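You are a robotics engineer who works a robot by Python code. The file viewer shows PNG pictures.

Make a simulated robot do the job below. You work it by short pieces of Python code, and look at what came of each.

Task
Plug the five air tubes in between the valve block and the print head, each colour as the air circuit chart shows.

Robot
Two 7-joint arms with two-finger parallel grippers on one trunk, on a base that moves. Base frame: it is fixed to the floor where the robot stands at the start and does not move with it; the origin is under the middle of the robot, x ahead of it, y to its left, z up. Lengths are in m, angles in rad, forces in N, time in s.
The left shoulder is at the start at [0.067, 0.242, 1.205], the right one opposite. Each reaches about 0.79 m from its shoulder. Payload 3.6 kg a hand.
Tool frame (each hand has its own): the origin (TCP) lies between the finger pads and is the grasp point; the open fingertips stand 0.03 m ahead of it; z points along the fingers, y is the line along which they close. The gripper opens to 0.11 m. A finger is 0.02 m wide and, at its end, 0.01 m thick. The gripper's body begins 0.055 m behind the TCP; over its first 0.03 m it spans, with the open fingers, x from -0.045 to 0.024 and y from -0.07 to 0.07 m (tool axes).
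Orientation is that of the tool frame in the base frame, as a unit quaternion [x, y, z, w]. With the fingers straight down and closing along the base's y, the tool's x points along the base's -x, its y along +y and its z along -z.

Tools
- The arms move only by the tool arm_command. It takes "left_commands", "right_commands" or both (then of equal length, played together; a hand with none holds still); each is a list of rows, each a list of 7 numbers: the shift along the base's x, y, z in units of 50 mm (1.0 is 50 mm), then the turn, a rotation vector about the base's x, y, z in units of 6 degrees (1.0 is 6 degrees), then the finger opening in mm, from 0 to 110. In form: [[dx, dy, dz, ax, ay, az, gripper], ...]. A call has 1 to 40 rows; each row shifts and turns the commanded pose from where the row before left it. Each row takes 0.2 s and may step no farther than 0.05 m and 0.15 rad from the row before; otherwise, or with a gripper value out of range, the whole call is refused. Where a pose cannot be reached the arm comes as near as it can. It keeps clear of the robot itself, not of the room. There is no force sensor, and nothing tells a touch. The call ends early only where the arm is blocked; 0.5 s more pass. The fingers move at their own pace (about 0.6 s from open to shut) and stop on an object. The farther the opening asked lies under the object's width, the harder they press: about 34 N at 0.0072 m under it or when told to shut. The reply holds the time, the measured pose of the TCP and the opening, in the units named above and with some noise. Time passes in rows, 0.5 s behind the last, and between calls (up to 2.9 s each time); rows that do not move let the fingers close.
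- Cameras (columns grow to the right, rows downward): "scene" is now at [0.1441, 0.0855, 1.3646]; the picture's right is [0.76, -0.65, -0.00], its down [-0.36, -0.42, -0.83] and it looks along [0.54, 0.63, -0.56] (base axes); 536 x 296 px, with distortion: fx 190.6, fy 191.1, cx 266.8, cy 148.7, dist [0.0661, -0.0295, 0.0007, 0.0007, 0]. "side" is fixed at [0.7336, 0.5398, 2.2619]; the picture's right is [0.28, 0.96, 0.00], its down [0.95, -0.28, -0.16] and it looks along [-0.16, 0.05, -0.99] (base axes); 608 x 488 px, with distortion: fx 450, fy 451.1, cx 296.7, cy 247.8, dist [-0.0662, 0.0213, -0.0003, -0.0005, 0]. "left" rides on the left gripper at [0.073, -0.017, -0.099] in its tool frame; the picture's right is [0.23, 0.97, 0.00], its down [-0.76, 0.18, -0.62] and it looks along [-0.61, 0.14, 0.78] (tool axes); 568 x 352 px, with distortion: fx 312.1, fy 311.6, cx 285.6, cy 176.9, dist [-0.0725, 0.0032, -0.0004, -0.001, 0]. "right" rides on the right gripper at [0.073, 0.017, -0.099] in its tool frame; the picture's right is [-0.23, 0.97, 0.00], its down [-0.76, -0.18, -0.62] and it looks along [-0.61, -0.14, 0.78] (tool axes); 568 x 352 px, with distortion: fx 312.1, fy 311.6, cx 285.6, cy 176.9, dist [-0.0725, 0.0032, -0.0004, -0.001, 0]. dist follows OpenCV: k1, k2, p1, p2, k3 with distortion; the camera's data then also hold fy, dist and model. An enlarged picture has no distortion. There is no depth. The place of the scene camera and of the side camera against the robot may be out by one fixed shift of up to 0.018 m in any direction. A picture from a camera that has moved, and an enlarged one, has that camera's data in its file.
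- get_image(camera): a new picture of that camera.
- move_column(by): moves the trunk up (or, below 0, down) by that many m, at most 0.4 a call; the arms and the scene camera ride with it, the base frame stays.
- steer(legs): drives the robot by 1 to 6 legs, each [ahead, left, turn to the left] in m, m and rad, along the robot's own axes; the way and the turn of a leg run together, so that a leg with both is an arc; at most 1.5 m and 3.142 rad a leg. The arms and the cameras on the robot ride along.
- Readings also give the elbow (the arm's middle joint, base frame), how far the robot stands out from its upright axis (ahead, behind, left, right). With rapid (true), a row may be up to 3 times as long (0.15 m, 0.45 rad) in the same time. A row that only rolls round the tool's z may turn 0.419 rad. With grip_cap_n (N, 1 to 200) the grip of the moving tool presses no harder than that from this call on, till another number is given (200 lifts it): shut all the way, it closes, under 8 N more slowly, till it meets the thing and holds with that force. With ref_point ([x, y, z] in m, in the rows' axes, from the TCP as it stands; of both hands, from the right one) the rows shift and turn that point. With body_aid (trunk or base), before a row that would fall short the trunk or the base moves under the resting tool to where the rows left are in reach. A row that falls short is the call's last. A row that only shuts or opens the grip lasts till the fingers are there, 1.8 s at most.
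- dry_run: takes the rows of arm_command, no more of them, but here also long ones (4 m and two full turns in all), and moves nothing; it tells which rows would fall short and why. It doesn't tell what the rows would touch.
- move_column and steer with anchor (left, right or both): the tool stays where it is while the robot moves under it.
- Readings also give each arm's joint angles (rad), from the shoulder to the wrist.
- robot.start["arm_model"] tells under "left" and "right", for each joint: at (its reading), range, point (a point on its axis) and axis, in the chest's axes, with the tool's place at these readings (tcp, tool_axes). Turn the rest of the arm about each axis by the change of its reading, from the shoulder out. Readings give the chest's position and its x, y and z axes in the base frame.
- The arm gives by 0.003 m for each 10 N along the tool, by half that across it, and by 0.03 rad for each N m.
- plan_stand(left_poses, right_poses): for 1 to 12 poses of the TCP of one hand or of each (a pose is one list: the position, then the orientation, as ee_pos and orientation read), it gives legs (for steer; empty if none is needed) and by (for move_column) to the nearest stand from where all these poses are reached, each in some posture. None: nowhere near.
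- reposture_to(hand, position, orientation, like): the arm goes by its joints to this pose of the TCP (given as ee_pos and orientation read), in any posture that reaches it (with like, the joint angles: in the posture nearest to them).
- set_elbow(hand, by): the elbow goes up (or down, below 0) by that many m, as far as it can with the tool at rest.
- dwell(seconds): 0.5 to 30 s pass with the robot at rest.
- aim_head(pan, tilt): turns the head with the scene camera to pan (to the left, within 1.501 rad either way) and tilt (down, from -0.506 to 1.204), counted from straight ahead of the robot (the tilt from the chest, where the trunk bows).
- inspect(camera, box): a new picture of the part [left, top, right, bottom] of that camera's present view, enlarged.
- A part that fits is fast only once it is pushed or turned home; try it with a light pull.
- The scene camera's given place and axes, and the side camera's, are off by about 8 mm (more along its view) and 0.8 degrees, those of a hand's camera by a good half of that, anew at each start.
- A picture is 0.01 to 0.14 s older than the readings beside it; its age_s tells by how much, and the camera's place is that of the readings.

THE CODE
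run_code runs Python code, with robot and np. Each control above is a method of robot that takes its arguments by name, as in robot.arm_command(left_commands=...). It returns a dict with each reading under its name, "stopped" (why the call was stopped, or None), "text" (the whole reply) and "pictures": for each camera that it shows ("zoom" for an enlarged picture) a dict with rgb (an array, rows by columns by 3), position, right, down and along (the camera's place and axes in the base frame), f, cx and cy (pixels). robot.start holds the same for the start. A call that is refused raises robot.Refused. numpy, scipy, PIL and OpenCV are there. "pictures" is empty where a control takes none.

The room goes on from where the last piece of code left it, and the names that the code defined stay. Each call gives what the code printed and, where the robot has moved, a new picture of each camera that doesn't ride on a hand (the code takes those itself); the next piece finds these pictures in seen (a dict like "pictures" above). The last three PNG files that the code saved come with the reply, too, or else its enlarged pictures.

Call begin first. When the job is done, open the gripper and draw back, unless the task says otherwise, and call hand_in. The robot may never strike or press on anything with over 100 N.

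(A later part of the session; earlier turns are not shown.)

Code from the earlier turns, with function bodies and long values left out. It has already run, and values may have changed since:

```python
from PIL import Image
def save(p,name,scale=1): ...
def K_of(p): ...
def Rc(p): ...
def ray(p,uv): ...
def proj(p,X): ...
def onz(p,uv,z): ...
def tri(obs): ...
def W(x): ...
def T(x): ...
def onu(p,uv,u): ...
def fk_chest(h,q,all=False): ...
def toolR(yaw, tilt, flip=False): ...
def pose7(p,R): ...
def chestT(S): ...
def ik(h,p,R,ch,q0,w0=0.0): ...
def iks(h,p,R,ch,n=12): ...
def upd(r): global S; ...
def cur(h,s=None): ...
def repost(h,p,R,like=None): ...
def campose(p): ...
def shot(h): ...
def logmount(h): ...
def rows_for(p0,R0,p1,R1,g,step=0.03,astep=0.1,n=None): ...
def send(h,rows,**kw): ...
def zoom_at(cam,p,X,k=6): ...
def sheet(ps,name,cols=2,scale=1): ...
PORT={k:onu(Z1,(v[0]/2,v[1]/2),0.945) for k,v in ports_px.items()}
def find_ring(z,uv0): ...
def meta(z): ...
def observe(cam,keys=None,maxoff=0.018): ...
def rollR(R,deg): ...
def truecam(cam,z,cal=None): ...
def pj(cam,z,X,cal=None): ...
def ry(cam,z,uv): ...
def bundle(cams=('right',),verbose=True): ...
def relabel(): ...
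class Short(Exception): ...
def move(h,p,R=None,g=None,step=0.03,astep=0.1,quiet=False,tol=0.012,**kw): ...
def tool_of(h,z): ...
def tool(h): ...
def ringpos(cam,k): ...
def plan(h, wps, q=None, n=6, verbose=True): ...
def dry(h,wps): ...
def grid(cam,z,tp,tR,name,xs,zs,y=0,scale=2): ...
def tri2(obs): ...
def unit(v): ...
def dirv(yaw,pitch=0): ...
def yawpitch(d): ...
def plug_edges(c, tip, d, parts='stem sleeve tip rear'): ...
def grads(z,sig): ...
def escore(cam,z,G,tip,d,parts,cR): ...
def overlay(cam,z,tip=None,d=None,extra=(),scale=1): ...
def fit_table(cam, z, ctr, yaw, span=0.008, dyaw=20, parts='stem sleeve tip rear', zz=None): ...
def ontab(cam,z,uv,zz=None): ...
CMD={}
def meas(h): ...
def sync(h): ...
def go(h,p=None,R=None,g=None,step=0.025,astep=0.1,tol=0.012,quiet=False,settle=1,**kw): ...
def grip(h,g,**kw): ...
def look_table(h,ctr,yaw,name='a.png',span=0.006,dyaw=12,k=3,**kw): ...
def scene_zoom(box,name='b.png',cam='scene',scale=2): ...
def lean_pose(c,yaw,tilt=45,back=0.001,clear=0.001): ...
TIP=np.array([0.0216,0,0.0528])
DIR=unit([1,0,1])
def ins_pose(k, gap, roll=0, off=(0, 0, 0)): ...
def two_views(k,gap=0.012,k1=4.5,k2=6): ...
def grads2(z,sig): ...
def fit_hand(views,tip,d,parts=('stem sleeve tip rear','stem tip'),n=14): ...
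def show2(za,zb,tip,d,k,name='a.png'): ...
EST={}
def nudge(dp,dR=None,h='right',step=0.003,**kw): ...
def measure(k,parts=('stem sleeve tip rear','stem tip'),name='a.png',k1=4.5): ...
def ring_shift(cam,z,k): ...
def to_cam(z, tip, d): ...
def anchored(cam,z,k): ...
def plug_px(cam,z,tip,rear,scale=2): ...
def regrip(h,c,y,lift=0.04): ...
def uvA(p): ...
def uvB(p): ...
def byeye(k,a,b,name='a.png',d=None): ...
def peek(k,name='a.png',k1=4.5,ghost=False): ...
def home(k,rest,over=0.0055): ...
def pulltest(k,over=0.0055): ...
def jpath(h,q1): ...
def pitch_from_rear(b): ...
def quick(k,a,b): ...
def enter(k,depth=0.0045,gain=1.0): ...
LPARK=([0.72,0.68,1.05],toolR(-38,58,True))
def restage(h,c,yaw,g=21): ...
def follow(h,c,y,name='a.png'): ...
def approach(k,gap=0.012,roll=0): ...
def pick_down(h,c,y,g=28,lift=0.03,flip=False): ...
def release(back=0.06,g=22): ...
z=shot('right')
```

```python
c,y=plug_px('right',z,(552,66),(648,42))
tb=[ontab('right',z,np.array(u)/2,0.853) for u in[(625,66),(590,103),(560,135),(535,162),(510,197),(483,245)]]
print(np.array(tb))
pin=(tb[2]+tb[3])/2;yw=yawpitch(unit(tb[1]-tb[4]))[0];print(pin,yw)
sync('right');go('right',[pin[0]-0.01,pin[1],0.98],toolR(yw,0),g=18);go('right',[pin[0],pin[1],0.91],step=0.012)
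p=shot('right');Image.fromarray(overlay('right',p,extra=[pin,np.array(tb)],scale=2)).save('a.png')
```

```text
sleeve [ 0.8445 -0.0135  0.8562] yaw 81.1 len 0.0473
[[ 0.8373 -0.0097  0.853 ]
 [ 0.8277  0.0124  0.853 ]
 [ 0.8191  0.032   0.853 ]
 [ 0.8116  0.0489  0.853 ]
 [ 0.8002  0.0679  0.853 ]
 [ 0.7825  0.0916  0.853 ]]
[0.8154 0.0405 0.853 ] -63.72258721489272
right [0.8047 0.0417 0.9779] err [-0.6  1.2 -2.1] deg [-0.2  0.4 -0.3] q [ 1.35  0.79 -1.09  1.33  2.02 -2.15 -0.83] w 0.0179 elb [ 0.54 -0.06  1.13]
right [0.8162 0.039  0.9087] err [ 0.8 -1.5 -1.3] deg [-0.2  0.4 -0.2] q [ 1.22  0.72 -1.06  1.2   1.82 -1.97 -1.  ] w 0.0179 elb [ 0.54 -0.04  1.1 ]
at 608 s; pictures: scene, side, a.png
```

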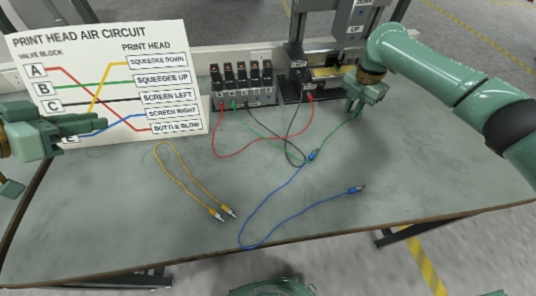

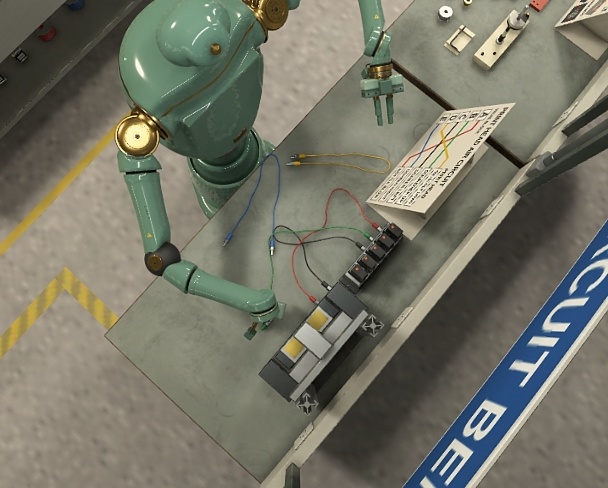

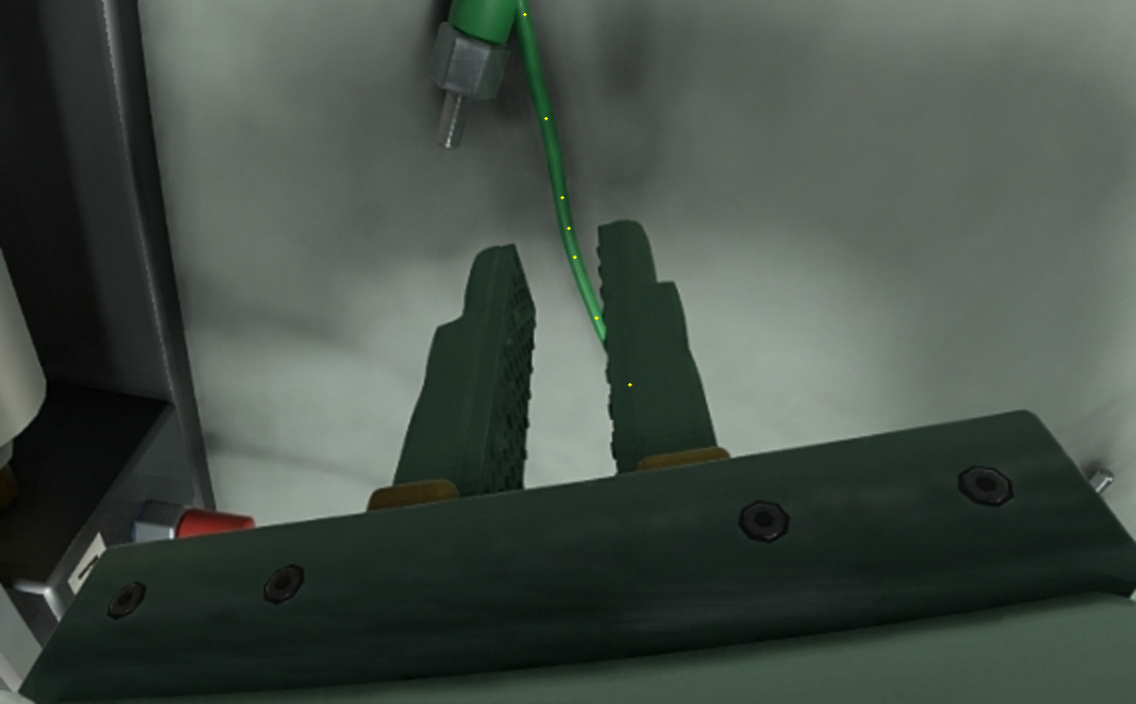

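```python
go('right',[pin[0],pin[1]+0.001,0.8815],g=16,step=0.008)
r=grip('right',2)
if r.get('stopped'):sync('right');grip('right',2)
ps=[shot('right')]
go('right',[0.805,0.03,0.89],step=0.006);ps.append(shot('right'))
go('right',[0.775,-0.01,0.89],toolR(-35,0),step=0.008);ps.append(shot('right'))
go('right',[0.72,-0.015,0.888],toolR(-10,0),step=0.008);ps.append(shot('right'))
sheet(ps,'a.png');scene_zoom([190,70,430,260],'c.png');
```

```text
right [0.8156 0.0429 0.88  ] err [ 0.3  1.4 -1.5] deg [-0.3  0.  -0.2] q [ 1.18  0.7  -1.05  1.16  1.75 -1.89 -1.06] w 0.016 elb [ 0.54 -0.03  1.09]
right grip 0.0022
right [0.8053 0.0312 0.8887] err [ 0.3  1.2 -1.3] deg [-0.2  0.  -0.2] q [ 1.17  0.76 -1.05  1.23  1.78 -1.91 -1.04] w 0.0022 elb [ 0.53 -0.05  1.09]
right [ 0.7768 -0.0097  0.8881] err [ 1.8  0.3 -1.9] deg [-0.3 -0.  -0.1] q [ 1.09  0.88 -0.98  1.34  1.79 -1.9  -1.59] w 0.0022 elb [ 0.49 -0.08  1.09]
right [ 0.7204 -0.0132  0.8884] err [0.4 1.8 0.4] deg [ 0.  -0.1 -0.1] q [ 0.96  1.06 -0.94  1.61  1.82 -1.86 -1.93] w 0.0022 elb [ 0.45 -0.11  1.1 ]
at 615 s; pictures: scene, side, a.png, c.png
```

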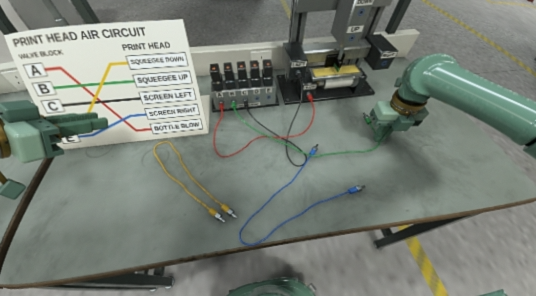

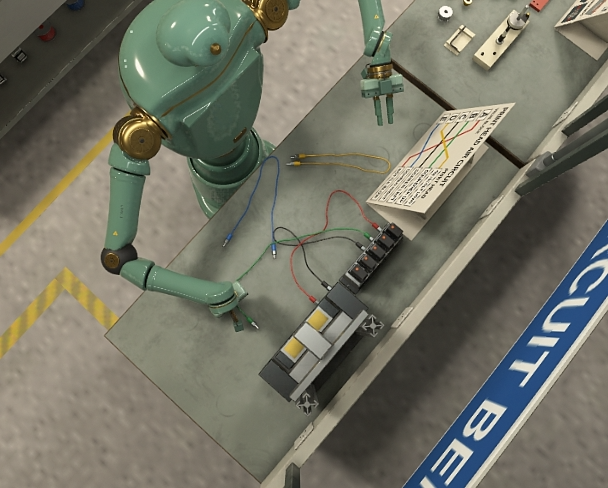

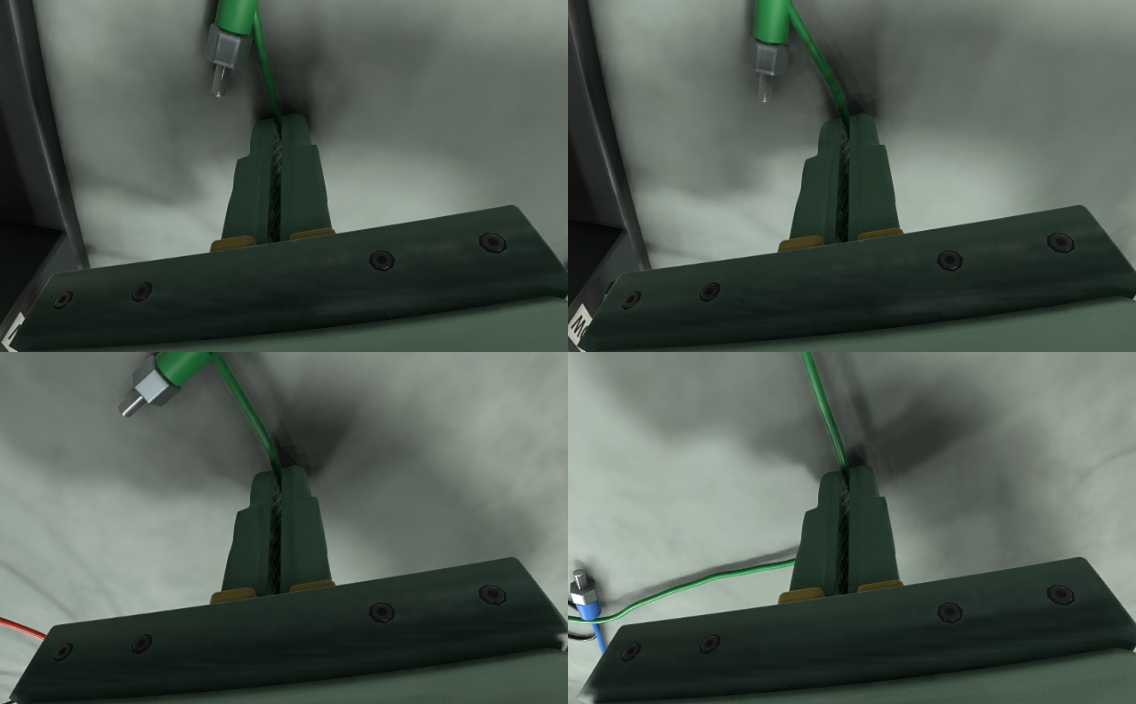

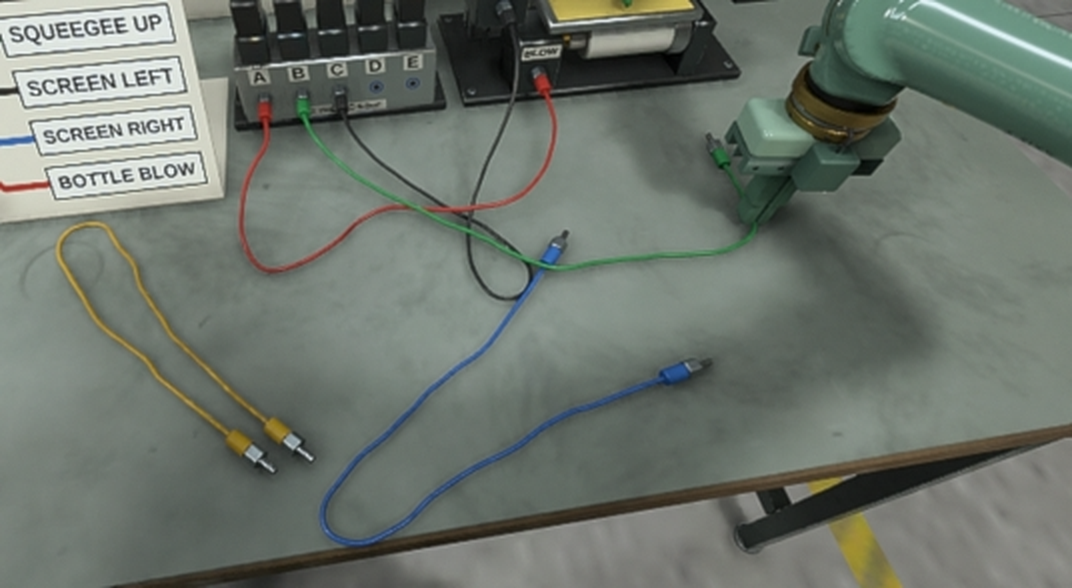

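```python
go('right',CMD['right'][0]-[0,0,0.005],step=0.005);grip('right',28)
go('right',[0.72,-0.015,0.93],step=0.012)
go('right',[0.77,-0.01,0.94],toolR(0,45))
z=shot('right');save(z,'a.png',2)
```

```text
right [ 0.7212 -0.0141  0.8818] err [ 1.2  0.9 -1.2] deg [-0.  -0.1 -0.2] q [ 0.95  1.05 -0.94  1.6   1.8  -1.85 -1.94] w 0.0022 elb [ 0.45 -0.11  1.09]
right grip 0.0283
right [ 0.7205 -0.0162  0.9301] err [ 0.5 -1.2  0.1] deg [-0.  -0.1 -0.2] q [ 1.04  1.09 -0.94  1.66  1.93 -1.97 -1.86] w 0.0283 elb [ 0.45 -0.12  1.11]
right [ 0.7699 -0.0101  0.9386] err [-0.1 -0.1 -1.4] deg [-0.1 -0.1 -0. ] q [ 0.63  1.26 -0.76  1.95  0.95 -0.98 -2.06] w 0.0283 elb [ 0.38 -0.14  1.11]
at 620 s; pictures: scene, side, a.png
```

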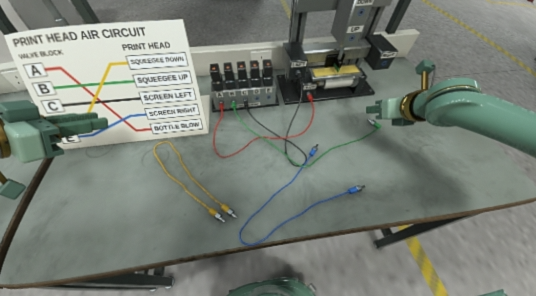

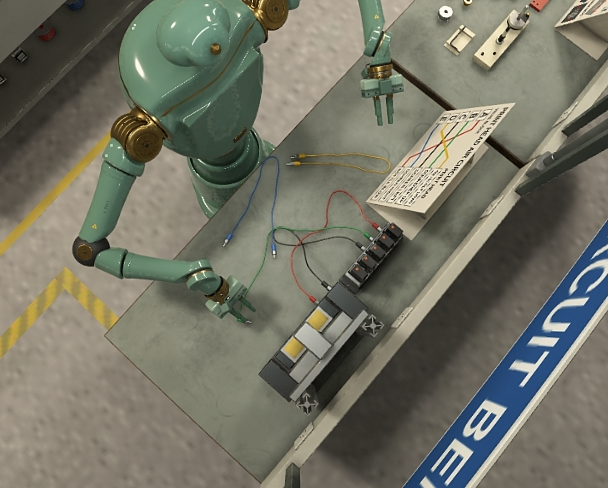

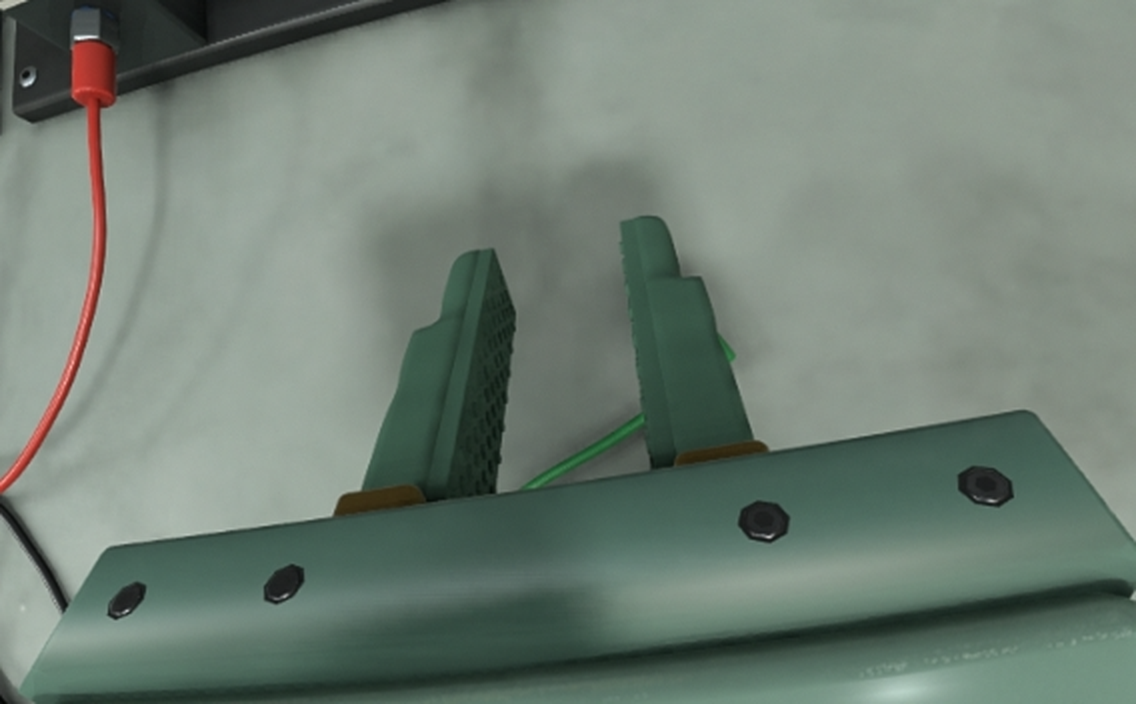

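```python
go('right',[0.745,-0.05,0.94],toolR(5,42))
z=shot('right');save(z,'a.png',2)
```

```text
right [ 0.7464 -0.0504  0.937 ] err [ 1.4 -0.4 -3. ] deg [ 0.1  0.1 -0.5] q [ 0.6   1.42 -0.78  1.91  1.14 -0.78 -2.33] w 0.0283 elb [ 0.36 -0.16  1.15]
at 621 s; pictures: scene, side, a.png
```

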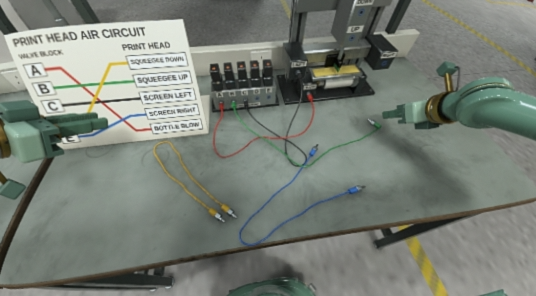

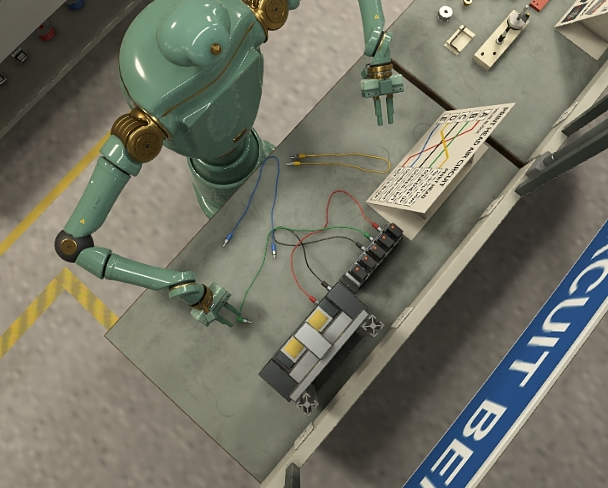

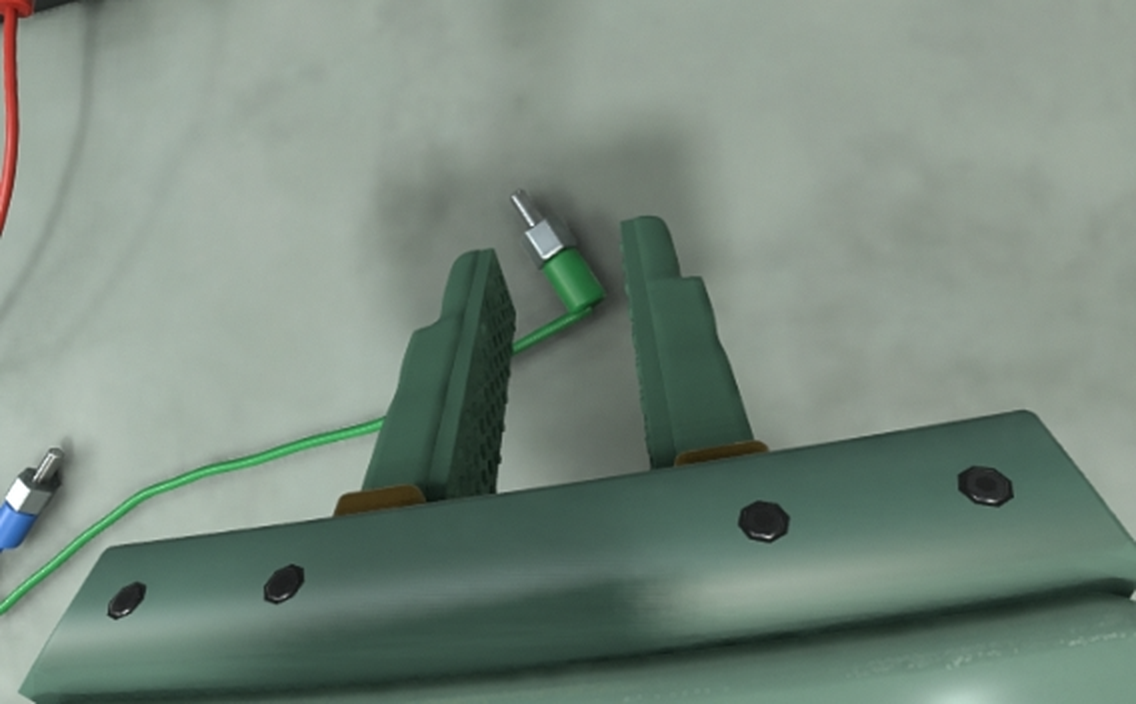

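```python
c,y=plug_px('right',z,(517,192),(591,304))
for yy in(y,15):plan('right',[lean_pose(c,yy)])
p,R=lean_pose(c,17);dry('right',[(p+[0,0,0.02],R),(p,R)])
sync('right');go('right',p+[0,0,0.02],R,step=0.012,g=30)
c,y=look_table('right',c,y)
```

```text
sleeve [ 0.7746 -0.0433  0.8562] yaw 27.7 len 0.0469
[ 0.7612 -0.0504  0.8788] q [ 0.22  0.82  0.06  1.58  1.57 -1.21 -3.  ] margin 0.0 err 0.0847 elb [ 0.36 -0.08  0.99] wr [ 0.64 -0.11  1.01]
[ 0.7599 -0.0473  0.8788] q [ 0.77  1.34 -1.1   1.71  1.23 -0.45 -2.77] margin 0.23 err 0.0 elb [ 0.38 -0.15  1.13] wr [ 0.63 -0.08  1.01]
every row is in reach
right [ 0.7583 -0.0481  0.9   ] err [-1.8 -0.3  1.2] deg [0.  0.1 0.1] q [ 0.6   1.35 -0.84  1.74  1.38 -0.54 -2.92] w 0.0302 elb [ 0.36 -0.15  1.13]
plug [ 0.7724 -0.0432  0.8562] 25.5 score 0.349
at 623 s; pictures: scene, side, a.png
```

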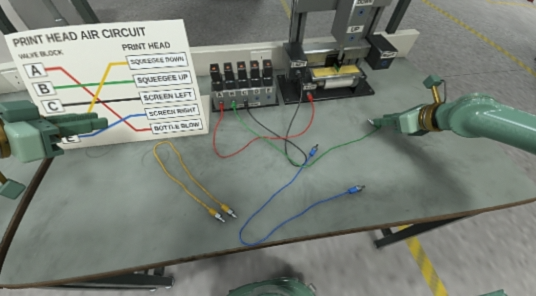

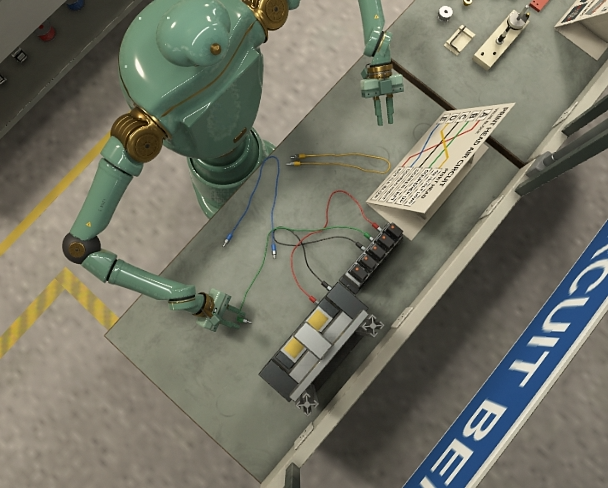

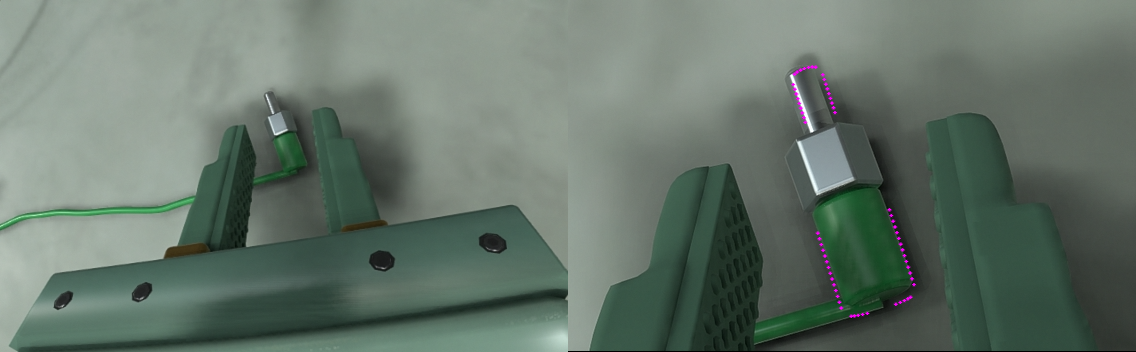

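```python
regrip('right',c+0.0005*dirv(17),17,lift=0.04)
go('right',[0.78,-0.02,0.97],toolR(0,45),step=0.012)
p=shot('right');tp,tR=CMD['right'];z=zoom_at('right',p,tp+tR@[0.007,0,0.035],k=3.5)
Image.fromarray(overlay('right',z,tool('right')[0]+tool('right')[1]@TIP,tool('right')[1]@DIR)).save('a.png');scene_zoom([190,70,430,260],'c.png');
```

```text
right [ 0.7584 -0.0458  0.8786] err [-1.4  1.3  0.7] deg [0.1 0.  0. ] q [ 0.57  1.32 -0.85  1.7   1.34 -0.5  -2.93] w 0.0302 elb [ 0.37 -0.15  1.12]
right grip 0.0121
right [ 0.7587 -0.0459  0.9197] err [-1.2  1.1  1.8] deg [0.  0.  0.3] q [ 0.62  1.38 -0.83  1.78  1.4  -0.58 -2.89] w 0.0121 elb [ 0.36 -0.15  1.14]
right [ 0.7782 -0.0198  0.9715] err [-1.8  0.2  1.5] deg [-0.1 -0.2  0.2] q [ 0.72  1.29 -0.75  1.95  1.08 -1.02 -2.13] w 0.0121 elb [ 0.38 -0.15  1.13]
at 628 s; pictures: scene, side, a.png, c.png
```

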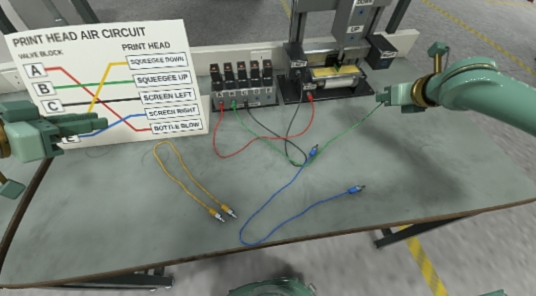

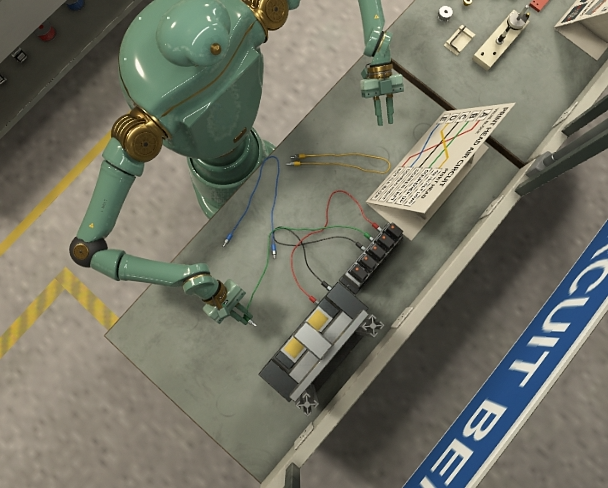

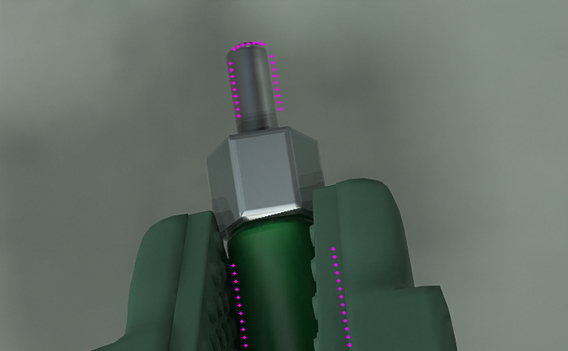

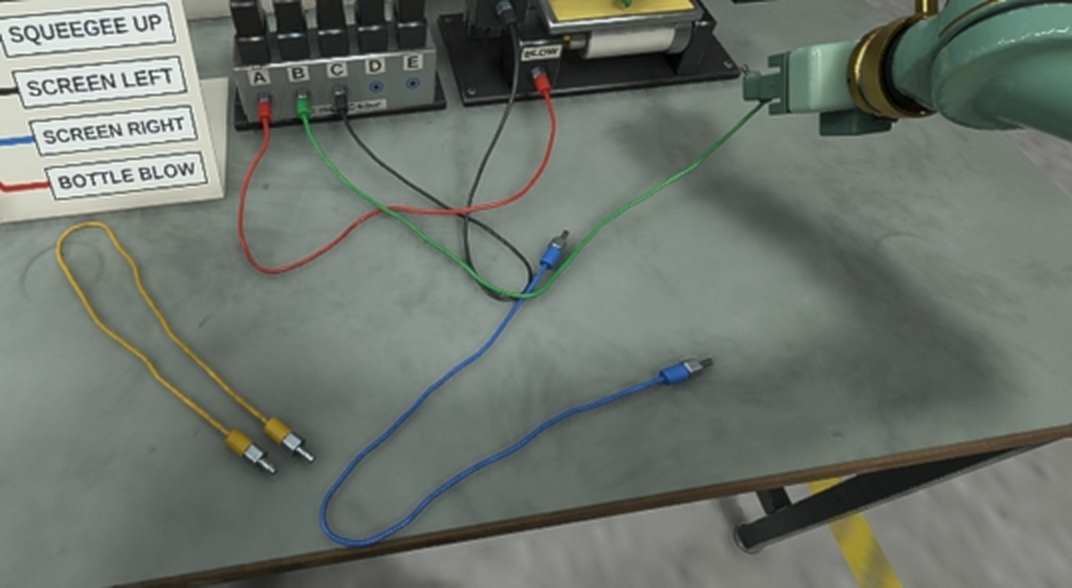

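```python
go('right',[0.78,0.03,1.10],step=0.012);go('right',[0.80,0.07,1.24],step=0.012)
p=shot('scene');s1=zoom_at('scene',p,[0.72,0.22,0.9],k=2.2)
go('right',*ins_pose('UP',0.04),step=0.01)
p=shot('scene');s2=zoom_at('scene',p,[0.72,0.22,0.9],k=2.2);sheet([s1,s2],'c.png')
wl=[([0.76,0.52,1.12],toolR(-55,64,True)),([0.80,0.36,1.10],toolR(-66,66,True))]
plan('left',wl);dry('left',wl)
```

```text
right [0.779  0.0316 1.1004] err [-1.   1.6  0.4] deg [-0.2 -0.2  0.3] q [ 1.06  1.2  -0.7   2.08  1.43 -1.56 -1.95] w 0.0121 elb [ 0.42 -0.13  1.14]
right [0.798  0.072  1.2398] err [-2.   2.  -0.2] deg [-0.2 -0.2  0.3] q [ 1.55  0.95 -0.78  1.89  1.79 -2.06 -1.75] w 0.0121 elb [ 0.51 -0.09  1.19]
right [0.828  0.0593 1.0898] err [-3.7  0.6  2.5] deg [-0.2 -0.2  0.4] q [ 1.12  0.99 -0.75  1.92  1.35 -1.62 -1.96] w 0.0121 elb [ 0.48 -0.1   1.12]
[0.76 0.52 1.12] q [ 1.1   0.94 -0.83  2.1   1.59 -0.96  0.3 ] margin 0.29 err 0.0 elb [0.49 0.87 1.1 ] wr [0.66 0.66 1.2 ]
[0.8  0.36 1.1 ] q [ 1.2   0.44 -0.97  1.74  1.5  -0.96  0.16] margin 0.46 err 0.0 elb [0.58 0.74 1.08] wr [0.73 0.52 1.18]
every row is in reach
at 637 s; pictures: scene, side, c.png
```

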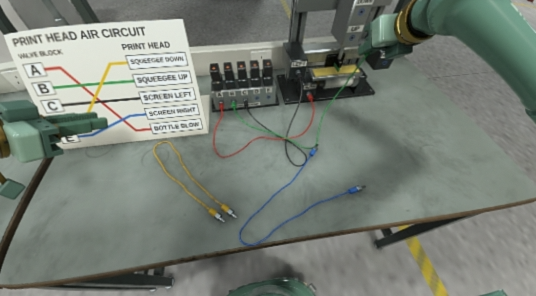

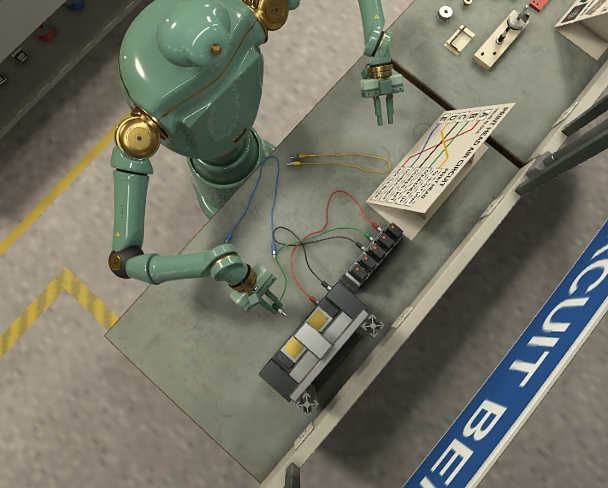

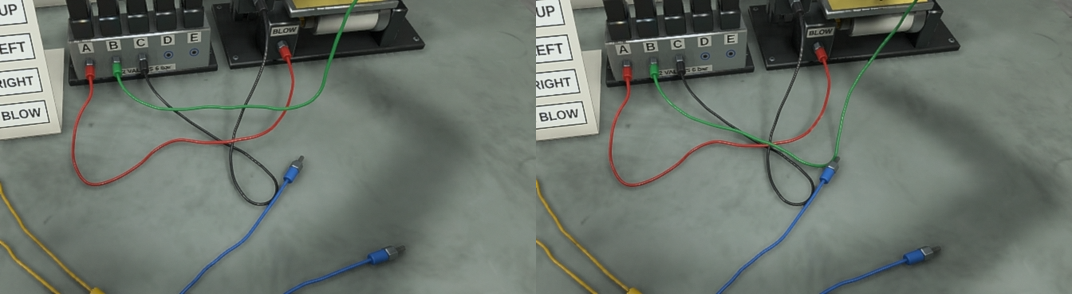

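```python
for p,R in wl:go('left',p,R)
sync('right');approach('UP',0.009,0)
```

```text
left [0.7601 0.5163 1.1211] err [ 0.1 -3.7  1.1] deg [-0.   0.  -0.1] q [ 1.12  0.94 -0.85  2.1   1.58 -0.95  0.32] w 0.0203 elb [0.49 0.87 1.11]
left [0.7994 0.3569 1.0987] err [-0.6 -3.1 -1.3] deg [-0.1 -0.1 -0. ] q [ 1.22  0.44 -1.    1.74  1.49 -0.94  0.17] w 0.0203 elb [0.58 0.74 1.08]
right [0.864  0.0604 1.0868] err [ 1.3  1.7 -0.5] deg [-0.1  0.1 -0.2] q [ 1.18  0.89 -0.77  1.76  1.31 -1.61 -2.04] w 0.0121 elb [ 0.5  -0.09  1.11]
nominal [-7.5  1.3 -0.9]
at 644 s; pictures: scene, side, a.png, b.png
```

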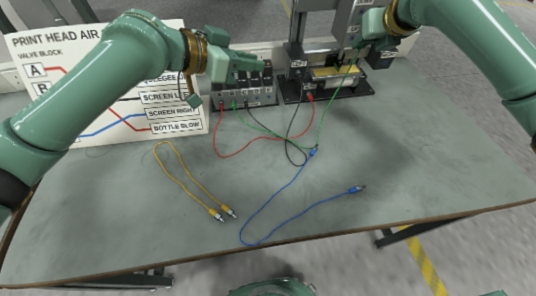

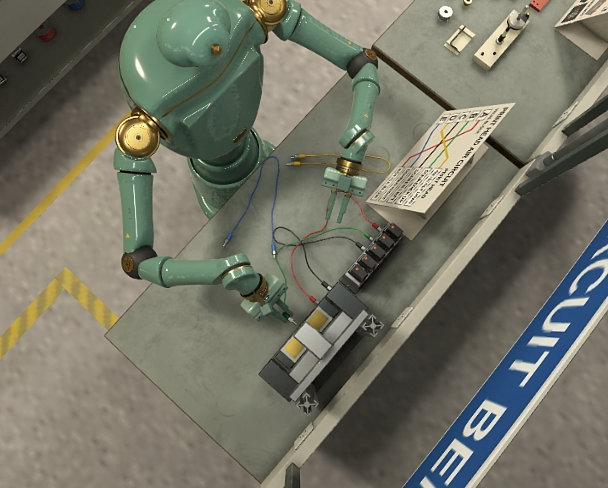

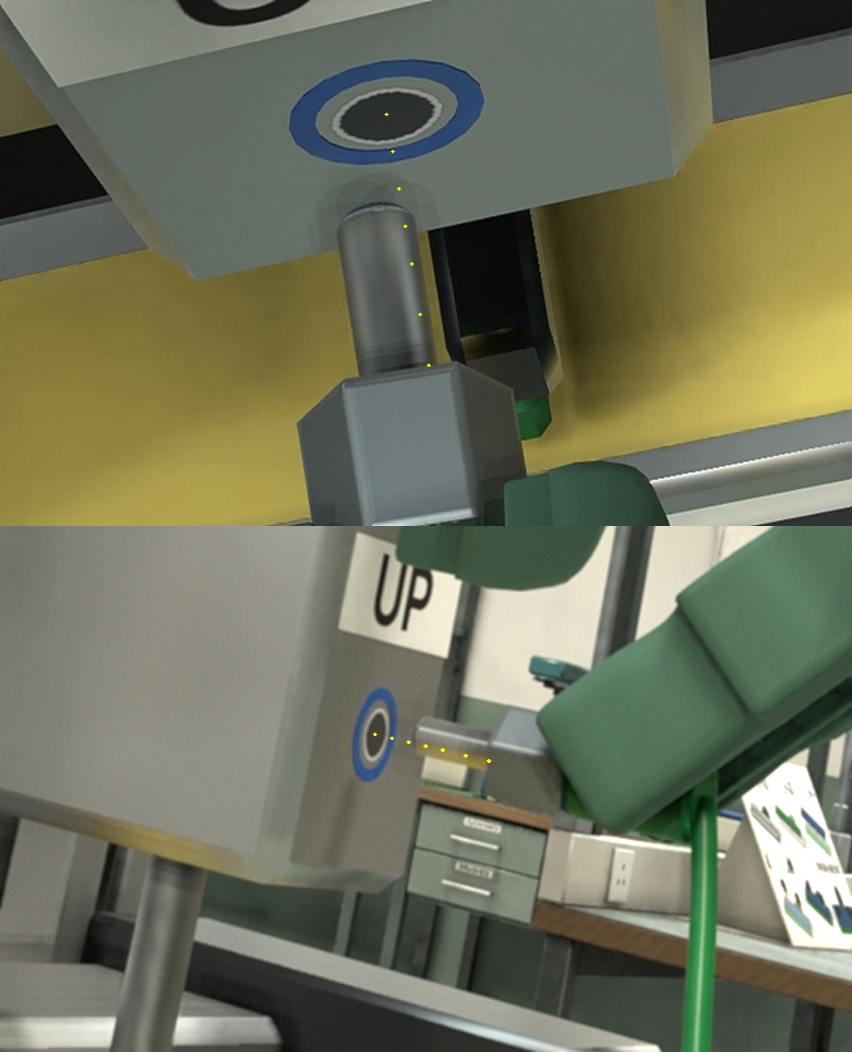

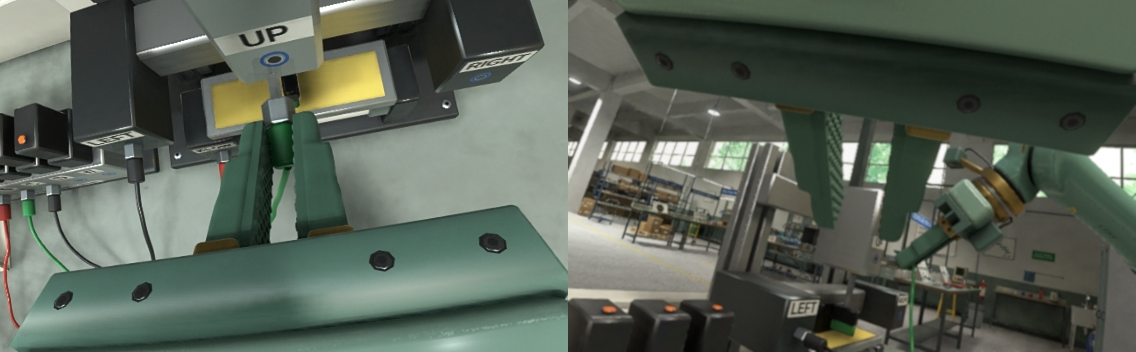

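```python
quick('UP',(376,215),(423,736));pitch_from_rear((703,806))
nudge(PORT['UP']-[0.002,0,0]-EST['tip'],step=0.002);peek('UP')
```

```text
tip-port mm [-8.76  1.69  1.56] [0.33 0.33]
dir [-3.7  1. ]
right [0.8725 0.0577 1.0843] err [ 3.1  0.7 -1.5] deg [-0.   0.1 -0.2] q [ 1.18  0.88 -0.77  1.72  1.3  -1.59 -2.07] w 0.0121 elb [ 0.51 -0.08  1.11]
at 645 s; pictures: scene, side, a.png
```

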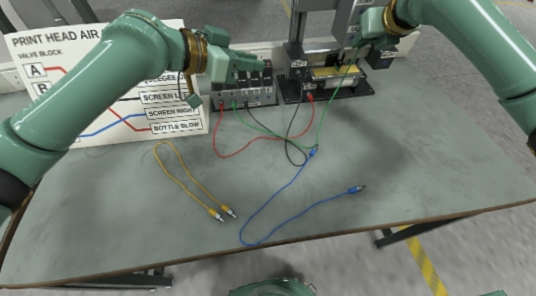

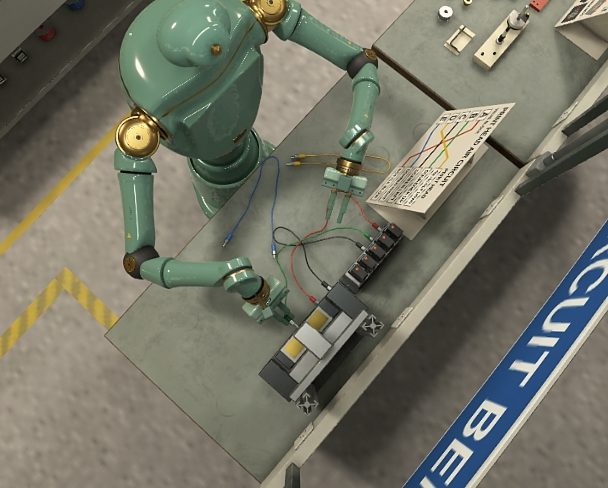

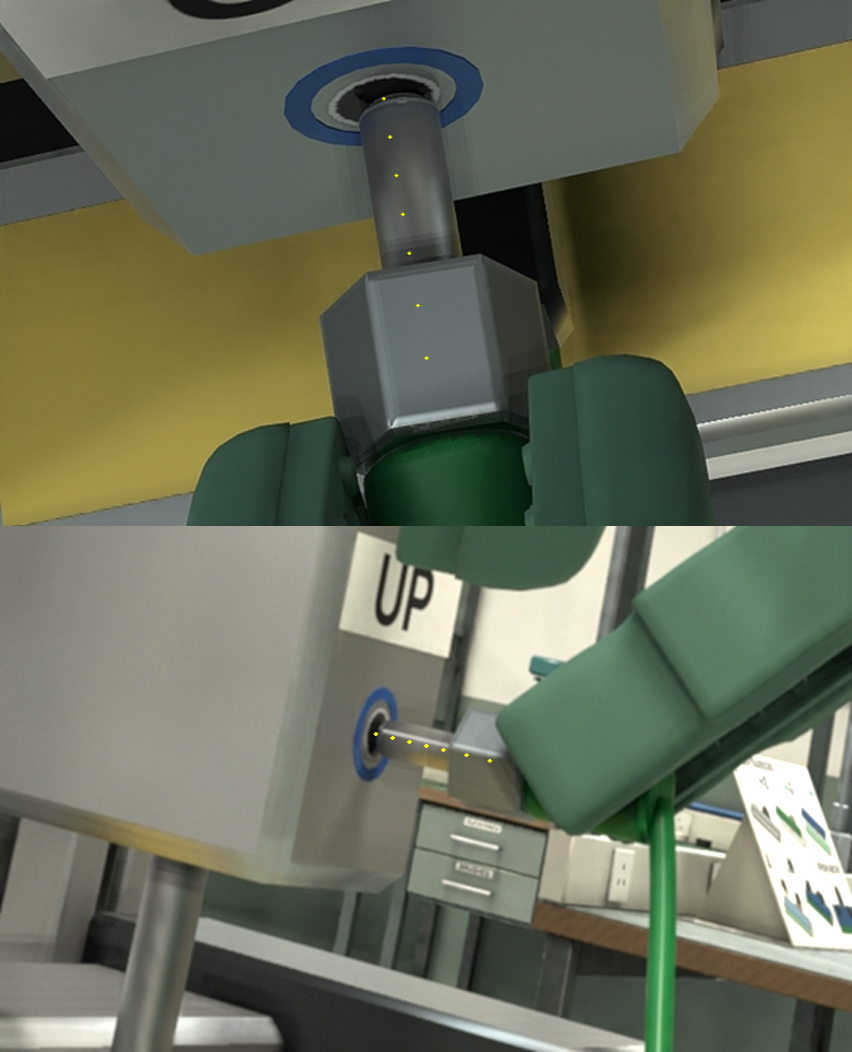

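```python
quick('UP',(398,107),(384,739));enter('UP',gain=0.85)
```

```text
tip-port mm [-0.96 -1.01 -0.43] [0.24 0.24]
right [0.8713 0.0582 1.0861] err [ 1.9  0.3 -0.1] deg [-0.1  0.1 -0.1] q [ 1.18  0.88 -0.77  1.72  1.3  -1.6  -2.06] w 0.0121 elb [ 0.51 -0.08  1.11]
right [0.876  0.0593 1.0854] err [ 1.1  1.4 -0.8] deg [-0.2  0.3 -0.3] q [ 1.19  0.86 -0.77  1.7   1.3  -1.6  -2.07] w 0.0121 elb [ 0.51 -0.07  1.11]
at 647 s; pictures: scene, side, a.png
```

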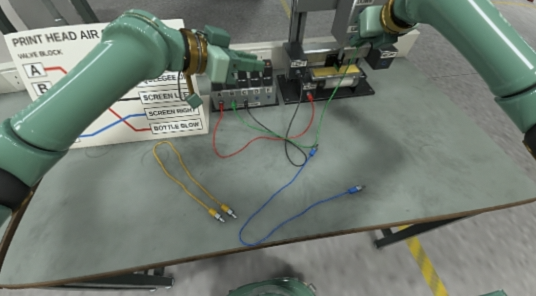

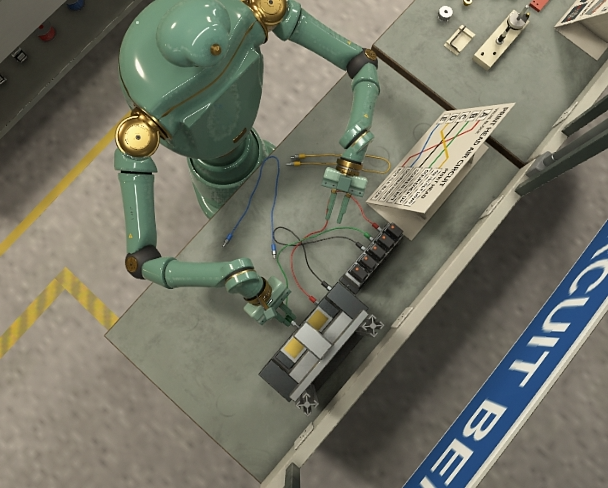

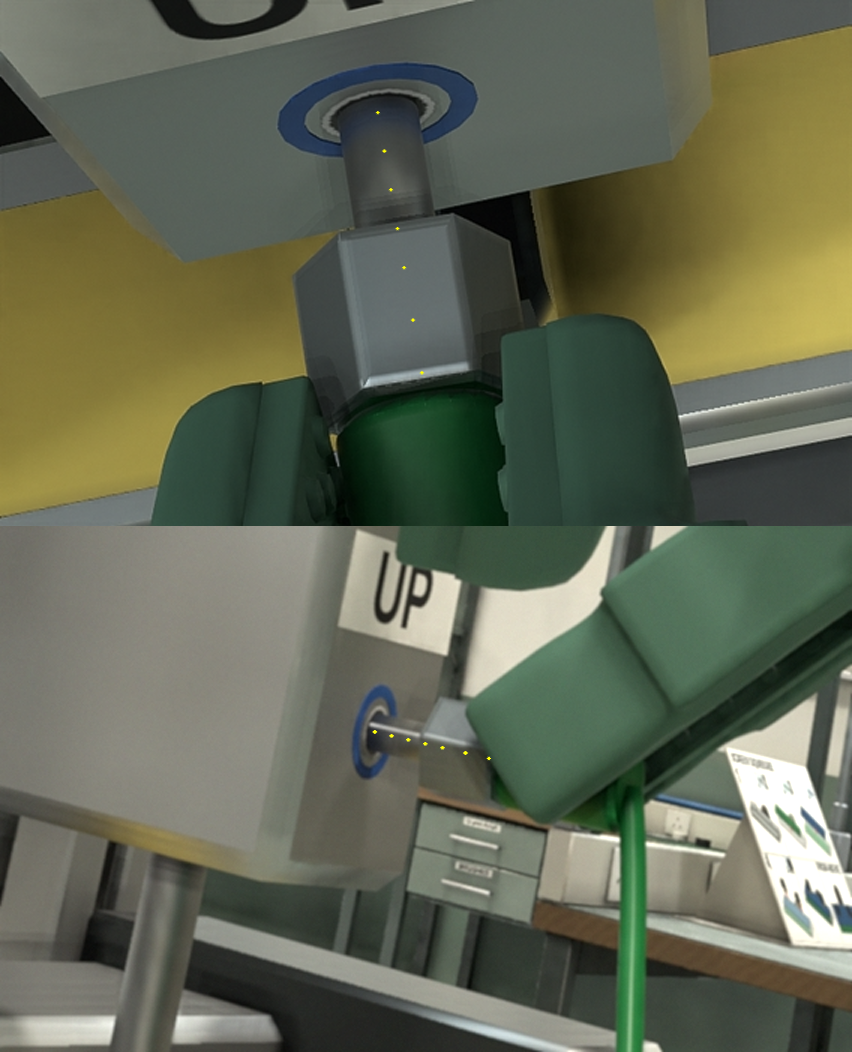

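```python
home('UP',0.0098,0.006)
```

```text
right [0.8828 0.0584 1.0859] err [-1.9  0.5 -0.3] deg [-0.1  0.6 -0.2] q [ 1.21  0.84 -0.78  1.66  1.3  -1.6  -2.1 ] w 0.0121 elb [ 0.51 -0.07  1.12]
right [0.8878 0.0579 1.086 ] err [-2.9  0.  -0.2] deg [-0.2  0.8 -0.3] q [ 1.22  0.82 -0.78  1.62  1.29 -1.59 -2.11] w 0.0121 elb [ 0.52 -0.07  1.11]
weak ring in right 0.09119445085525513
weak ring in left 0.0
at 651 s; pictures: scene, side, a.png
```

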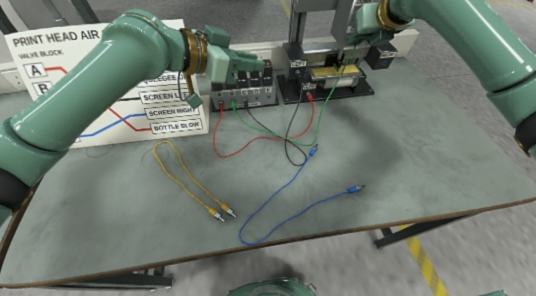

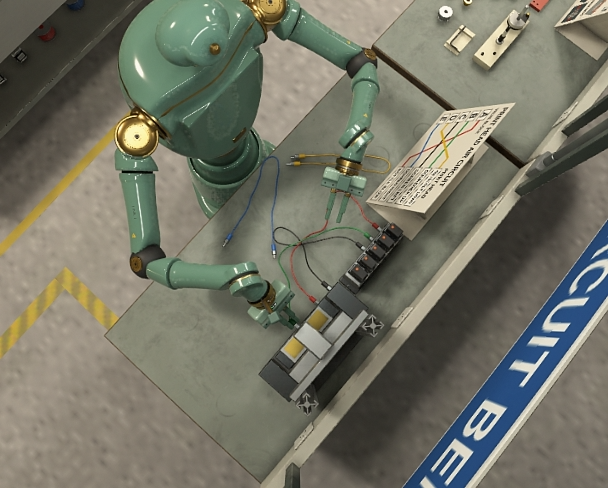

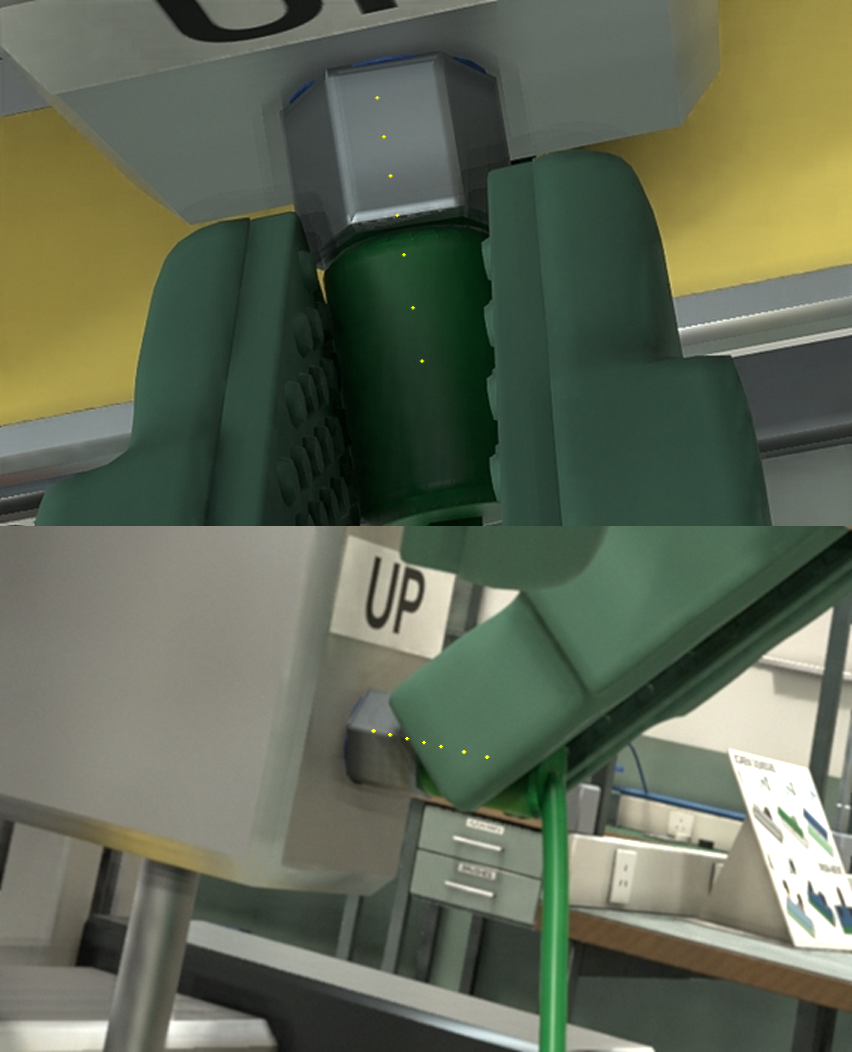

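```python
pulltest('UP',0.005)
release(g=26)
go('left',*wl[0]);go('left',*LPARK)
go('right',[0.76,0.08,1.12],toolR(-10,35));go('right',[0.68,0.15,1.02],toolR(-30,25))
z=shot('right');save(z,'a.png',2);zs=scene_zoom([190,70,430,260],'c.png');
```

```text
right [0.8875 0.0587 1.086 ] err [ 1.8  0.8 -0.2] deg [-0.2  0.3 -0.6] q [ 1.21  0.83 -0.78  1.64  1.28 -1.59 -2.1 ] w 0.0121 elb [ 0.52 -0.07  1.11]
right [0.8881 0.0583 1.0856] err [ 5.2  0.4 -0.6] deg [-0.2 -0.1 -0.4] q [ 1.2   0.84 -0.78  1.65  1.28 -1.58 -2.1 ] w 0.0121 elb [ 0.51 -0.07  1.11]
weak ring in right 0.11932525783777237
weak ring in left 3.165730959153734e-05
right grip 0.0262
right [0.8447 0.0611 1.1493] err [1.8 3.2 0.7] deg [-0.1  0.   0.2] q [ 1.31  0.92 -0.76  1.81  1.48 -1.78 -1.96] w 0.0262 elb [ 0.5  -0.09  1.14]
left [0.7599 0.52   1.1199] err [-0.1 -0.  -0.1] deg [-0.3 -0.3  0.1] q [ 1.12  0.96 -0.86  2.1   1.58 -0.93  0.3 ] w 0.0203 elb [0.49 0.87 1.11]
left [0.7209 0.6801 1.0501] err [0.9 0.1 0.1] deg [-0.  -0.3 -0.2] q [ 0.78  1.51 -0.81  2.22  1.5  -0.53  0.22] w 0.0203 elb [0.36 0.94 1.18]
right [0.7641 0.0807 1.1205] err [4.1 0.7 0.5] deg [0.1 0.2 0.1] q [ 1.37  1.02 -0.91  2.07  1.76 -2.09 -1.42] w 0.0262 elb [ 0.49 -0.1   1.16]
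right [0.6816 0.1512 1.0176] err [ 1.6  1.2 -2.4] deg [ 0.1  0.2 -0.4] q [ 1.41  0.9  -1.28  2.28  1.9  -2.34 -0.5 ] w 0.0262 elb [ 0.52 -0.08  1.15]
at 664 s; pictures: scene, side, b.png, a.png, c.png
```

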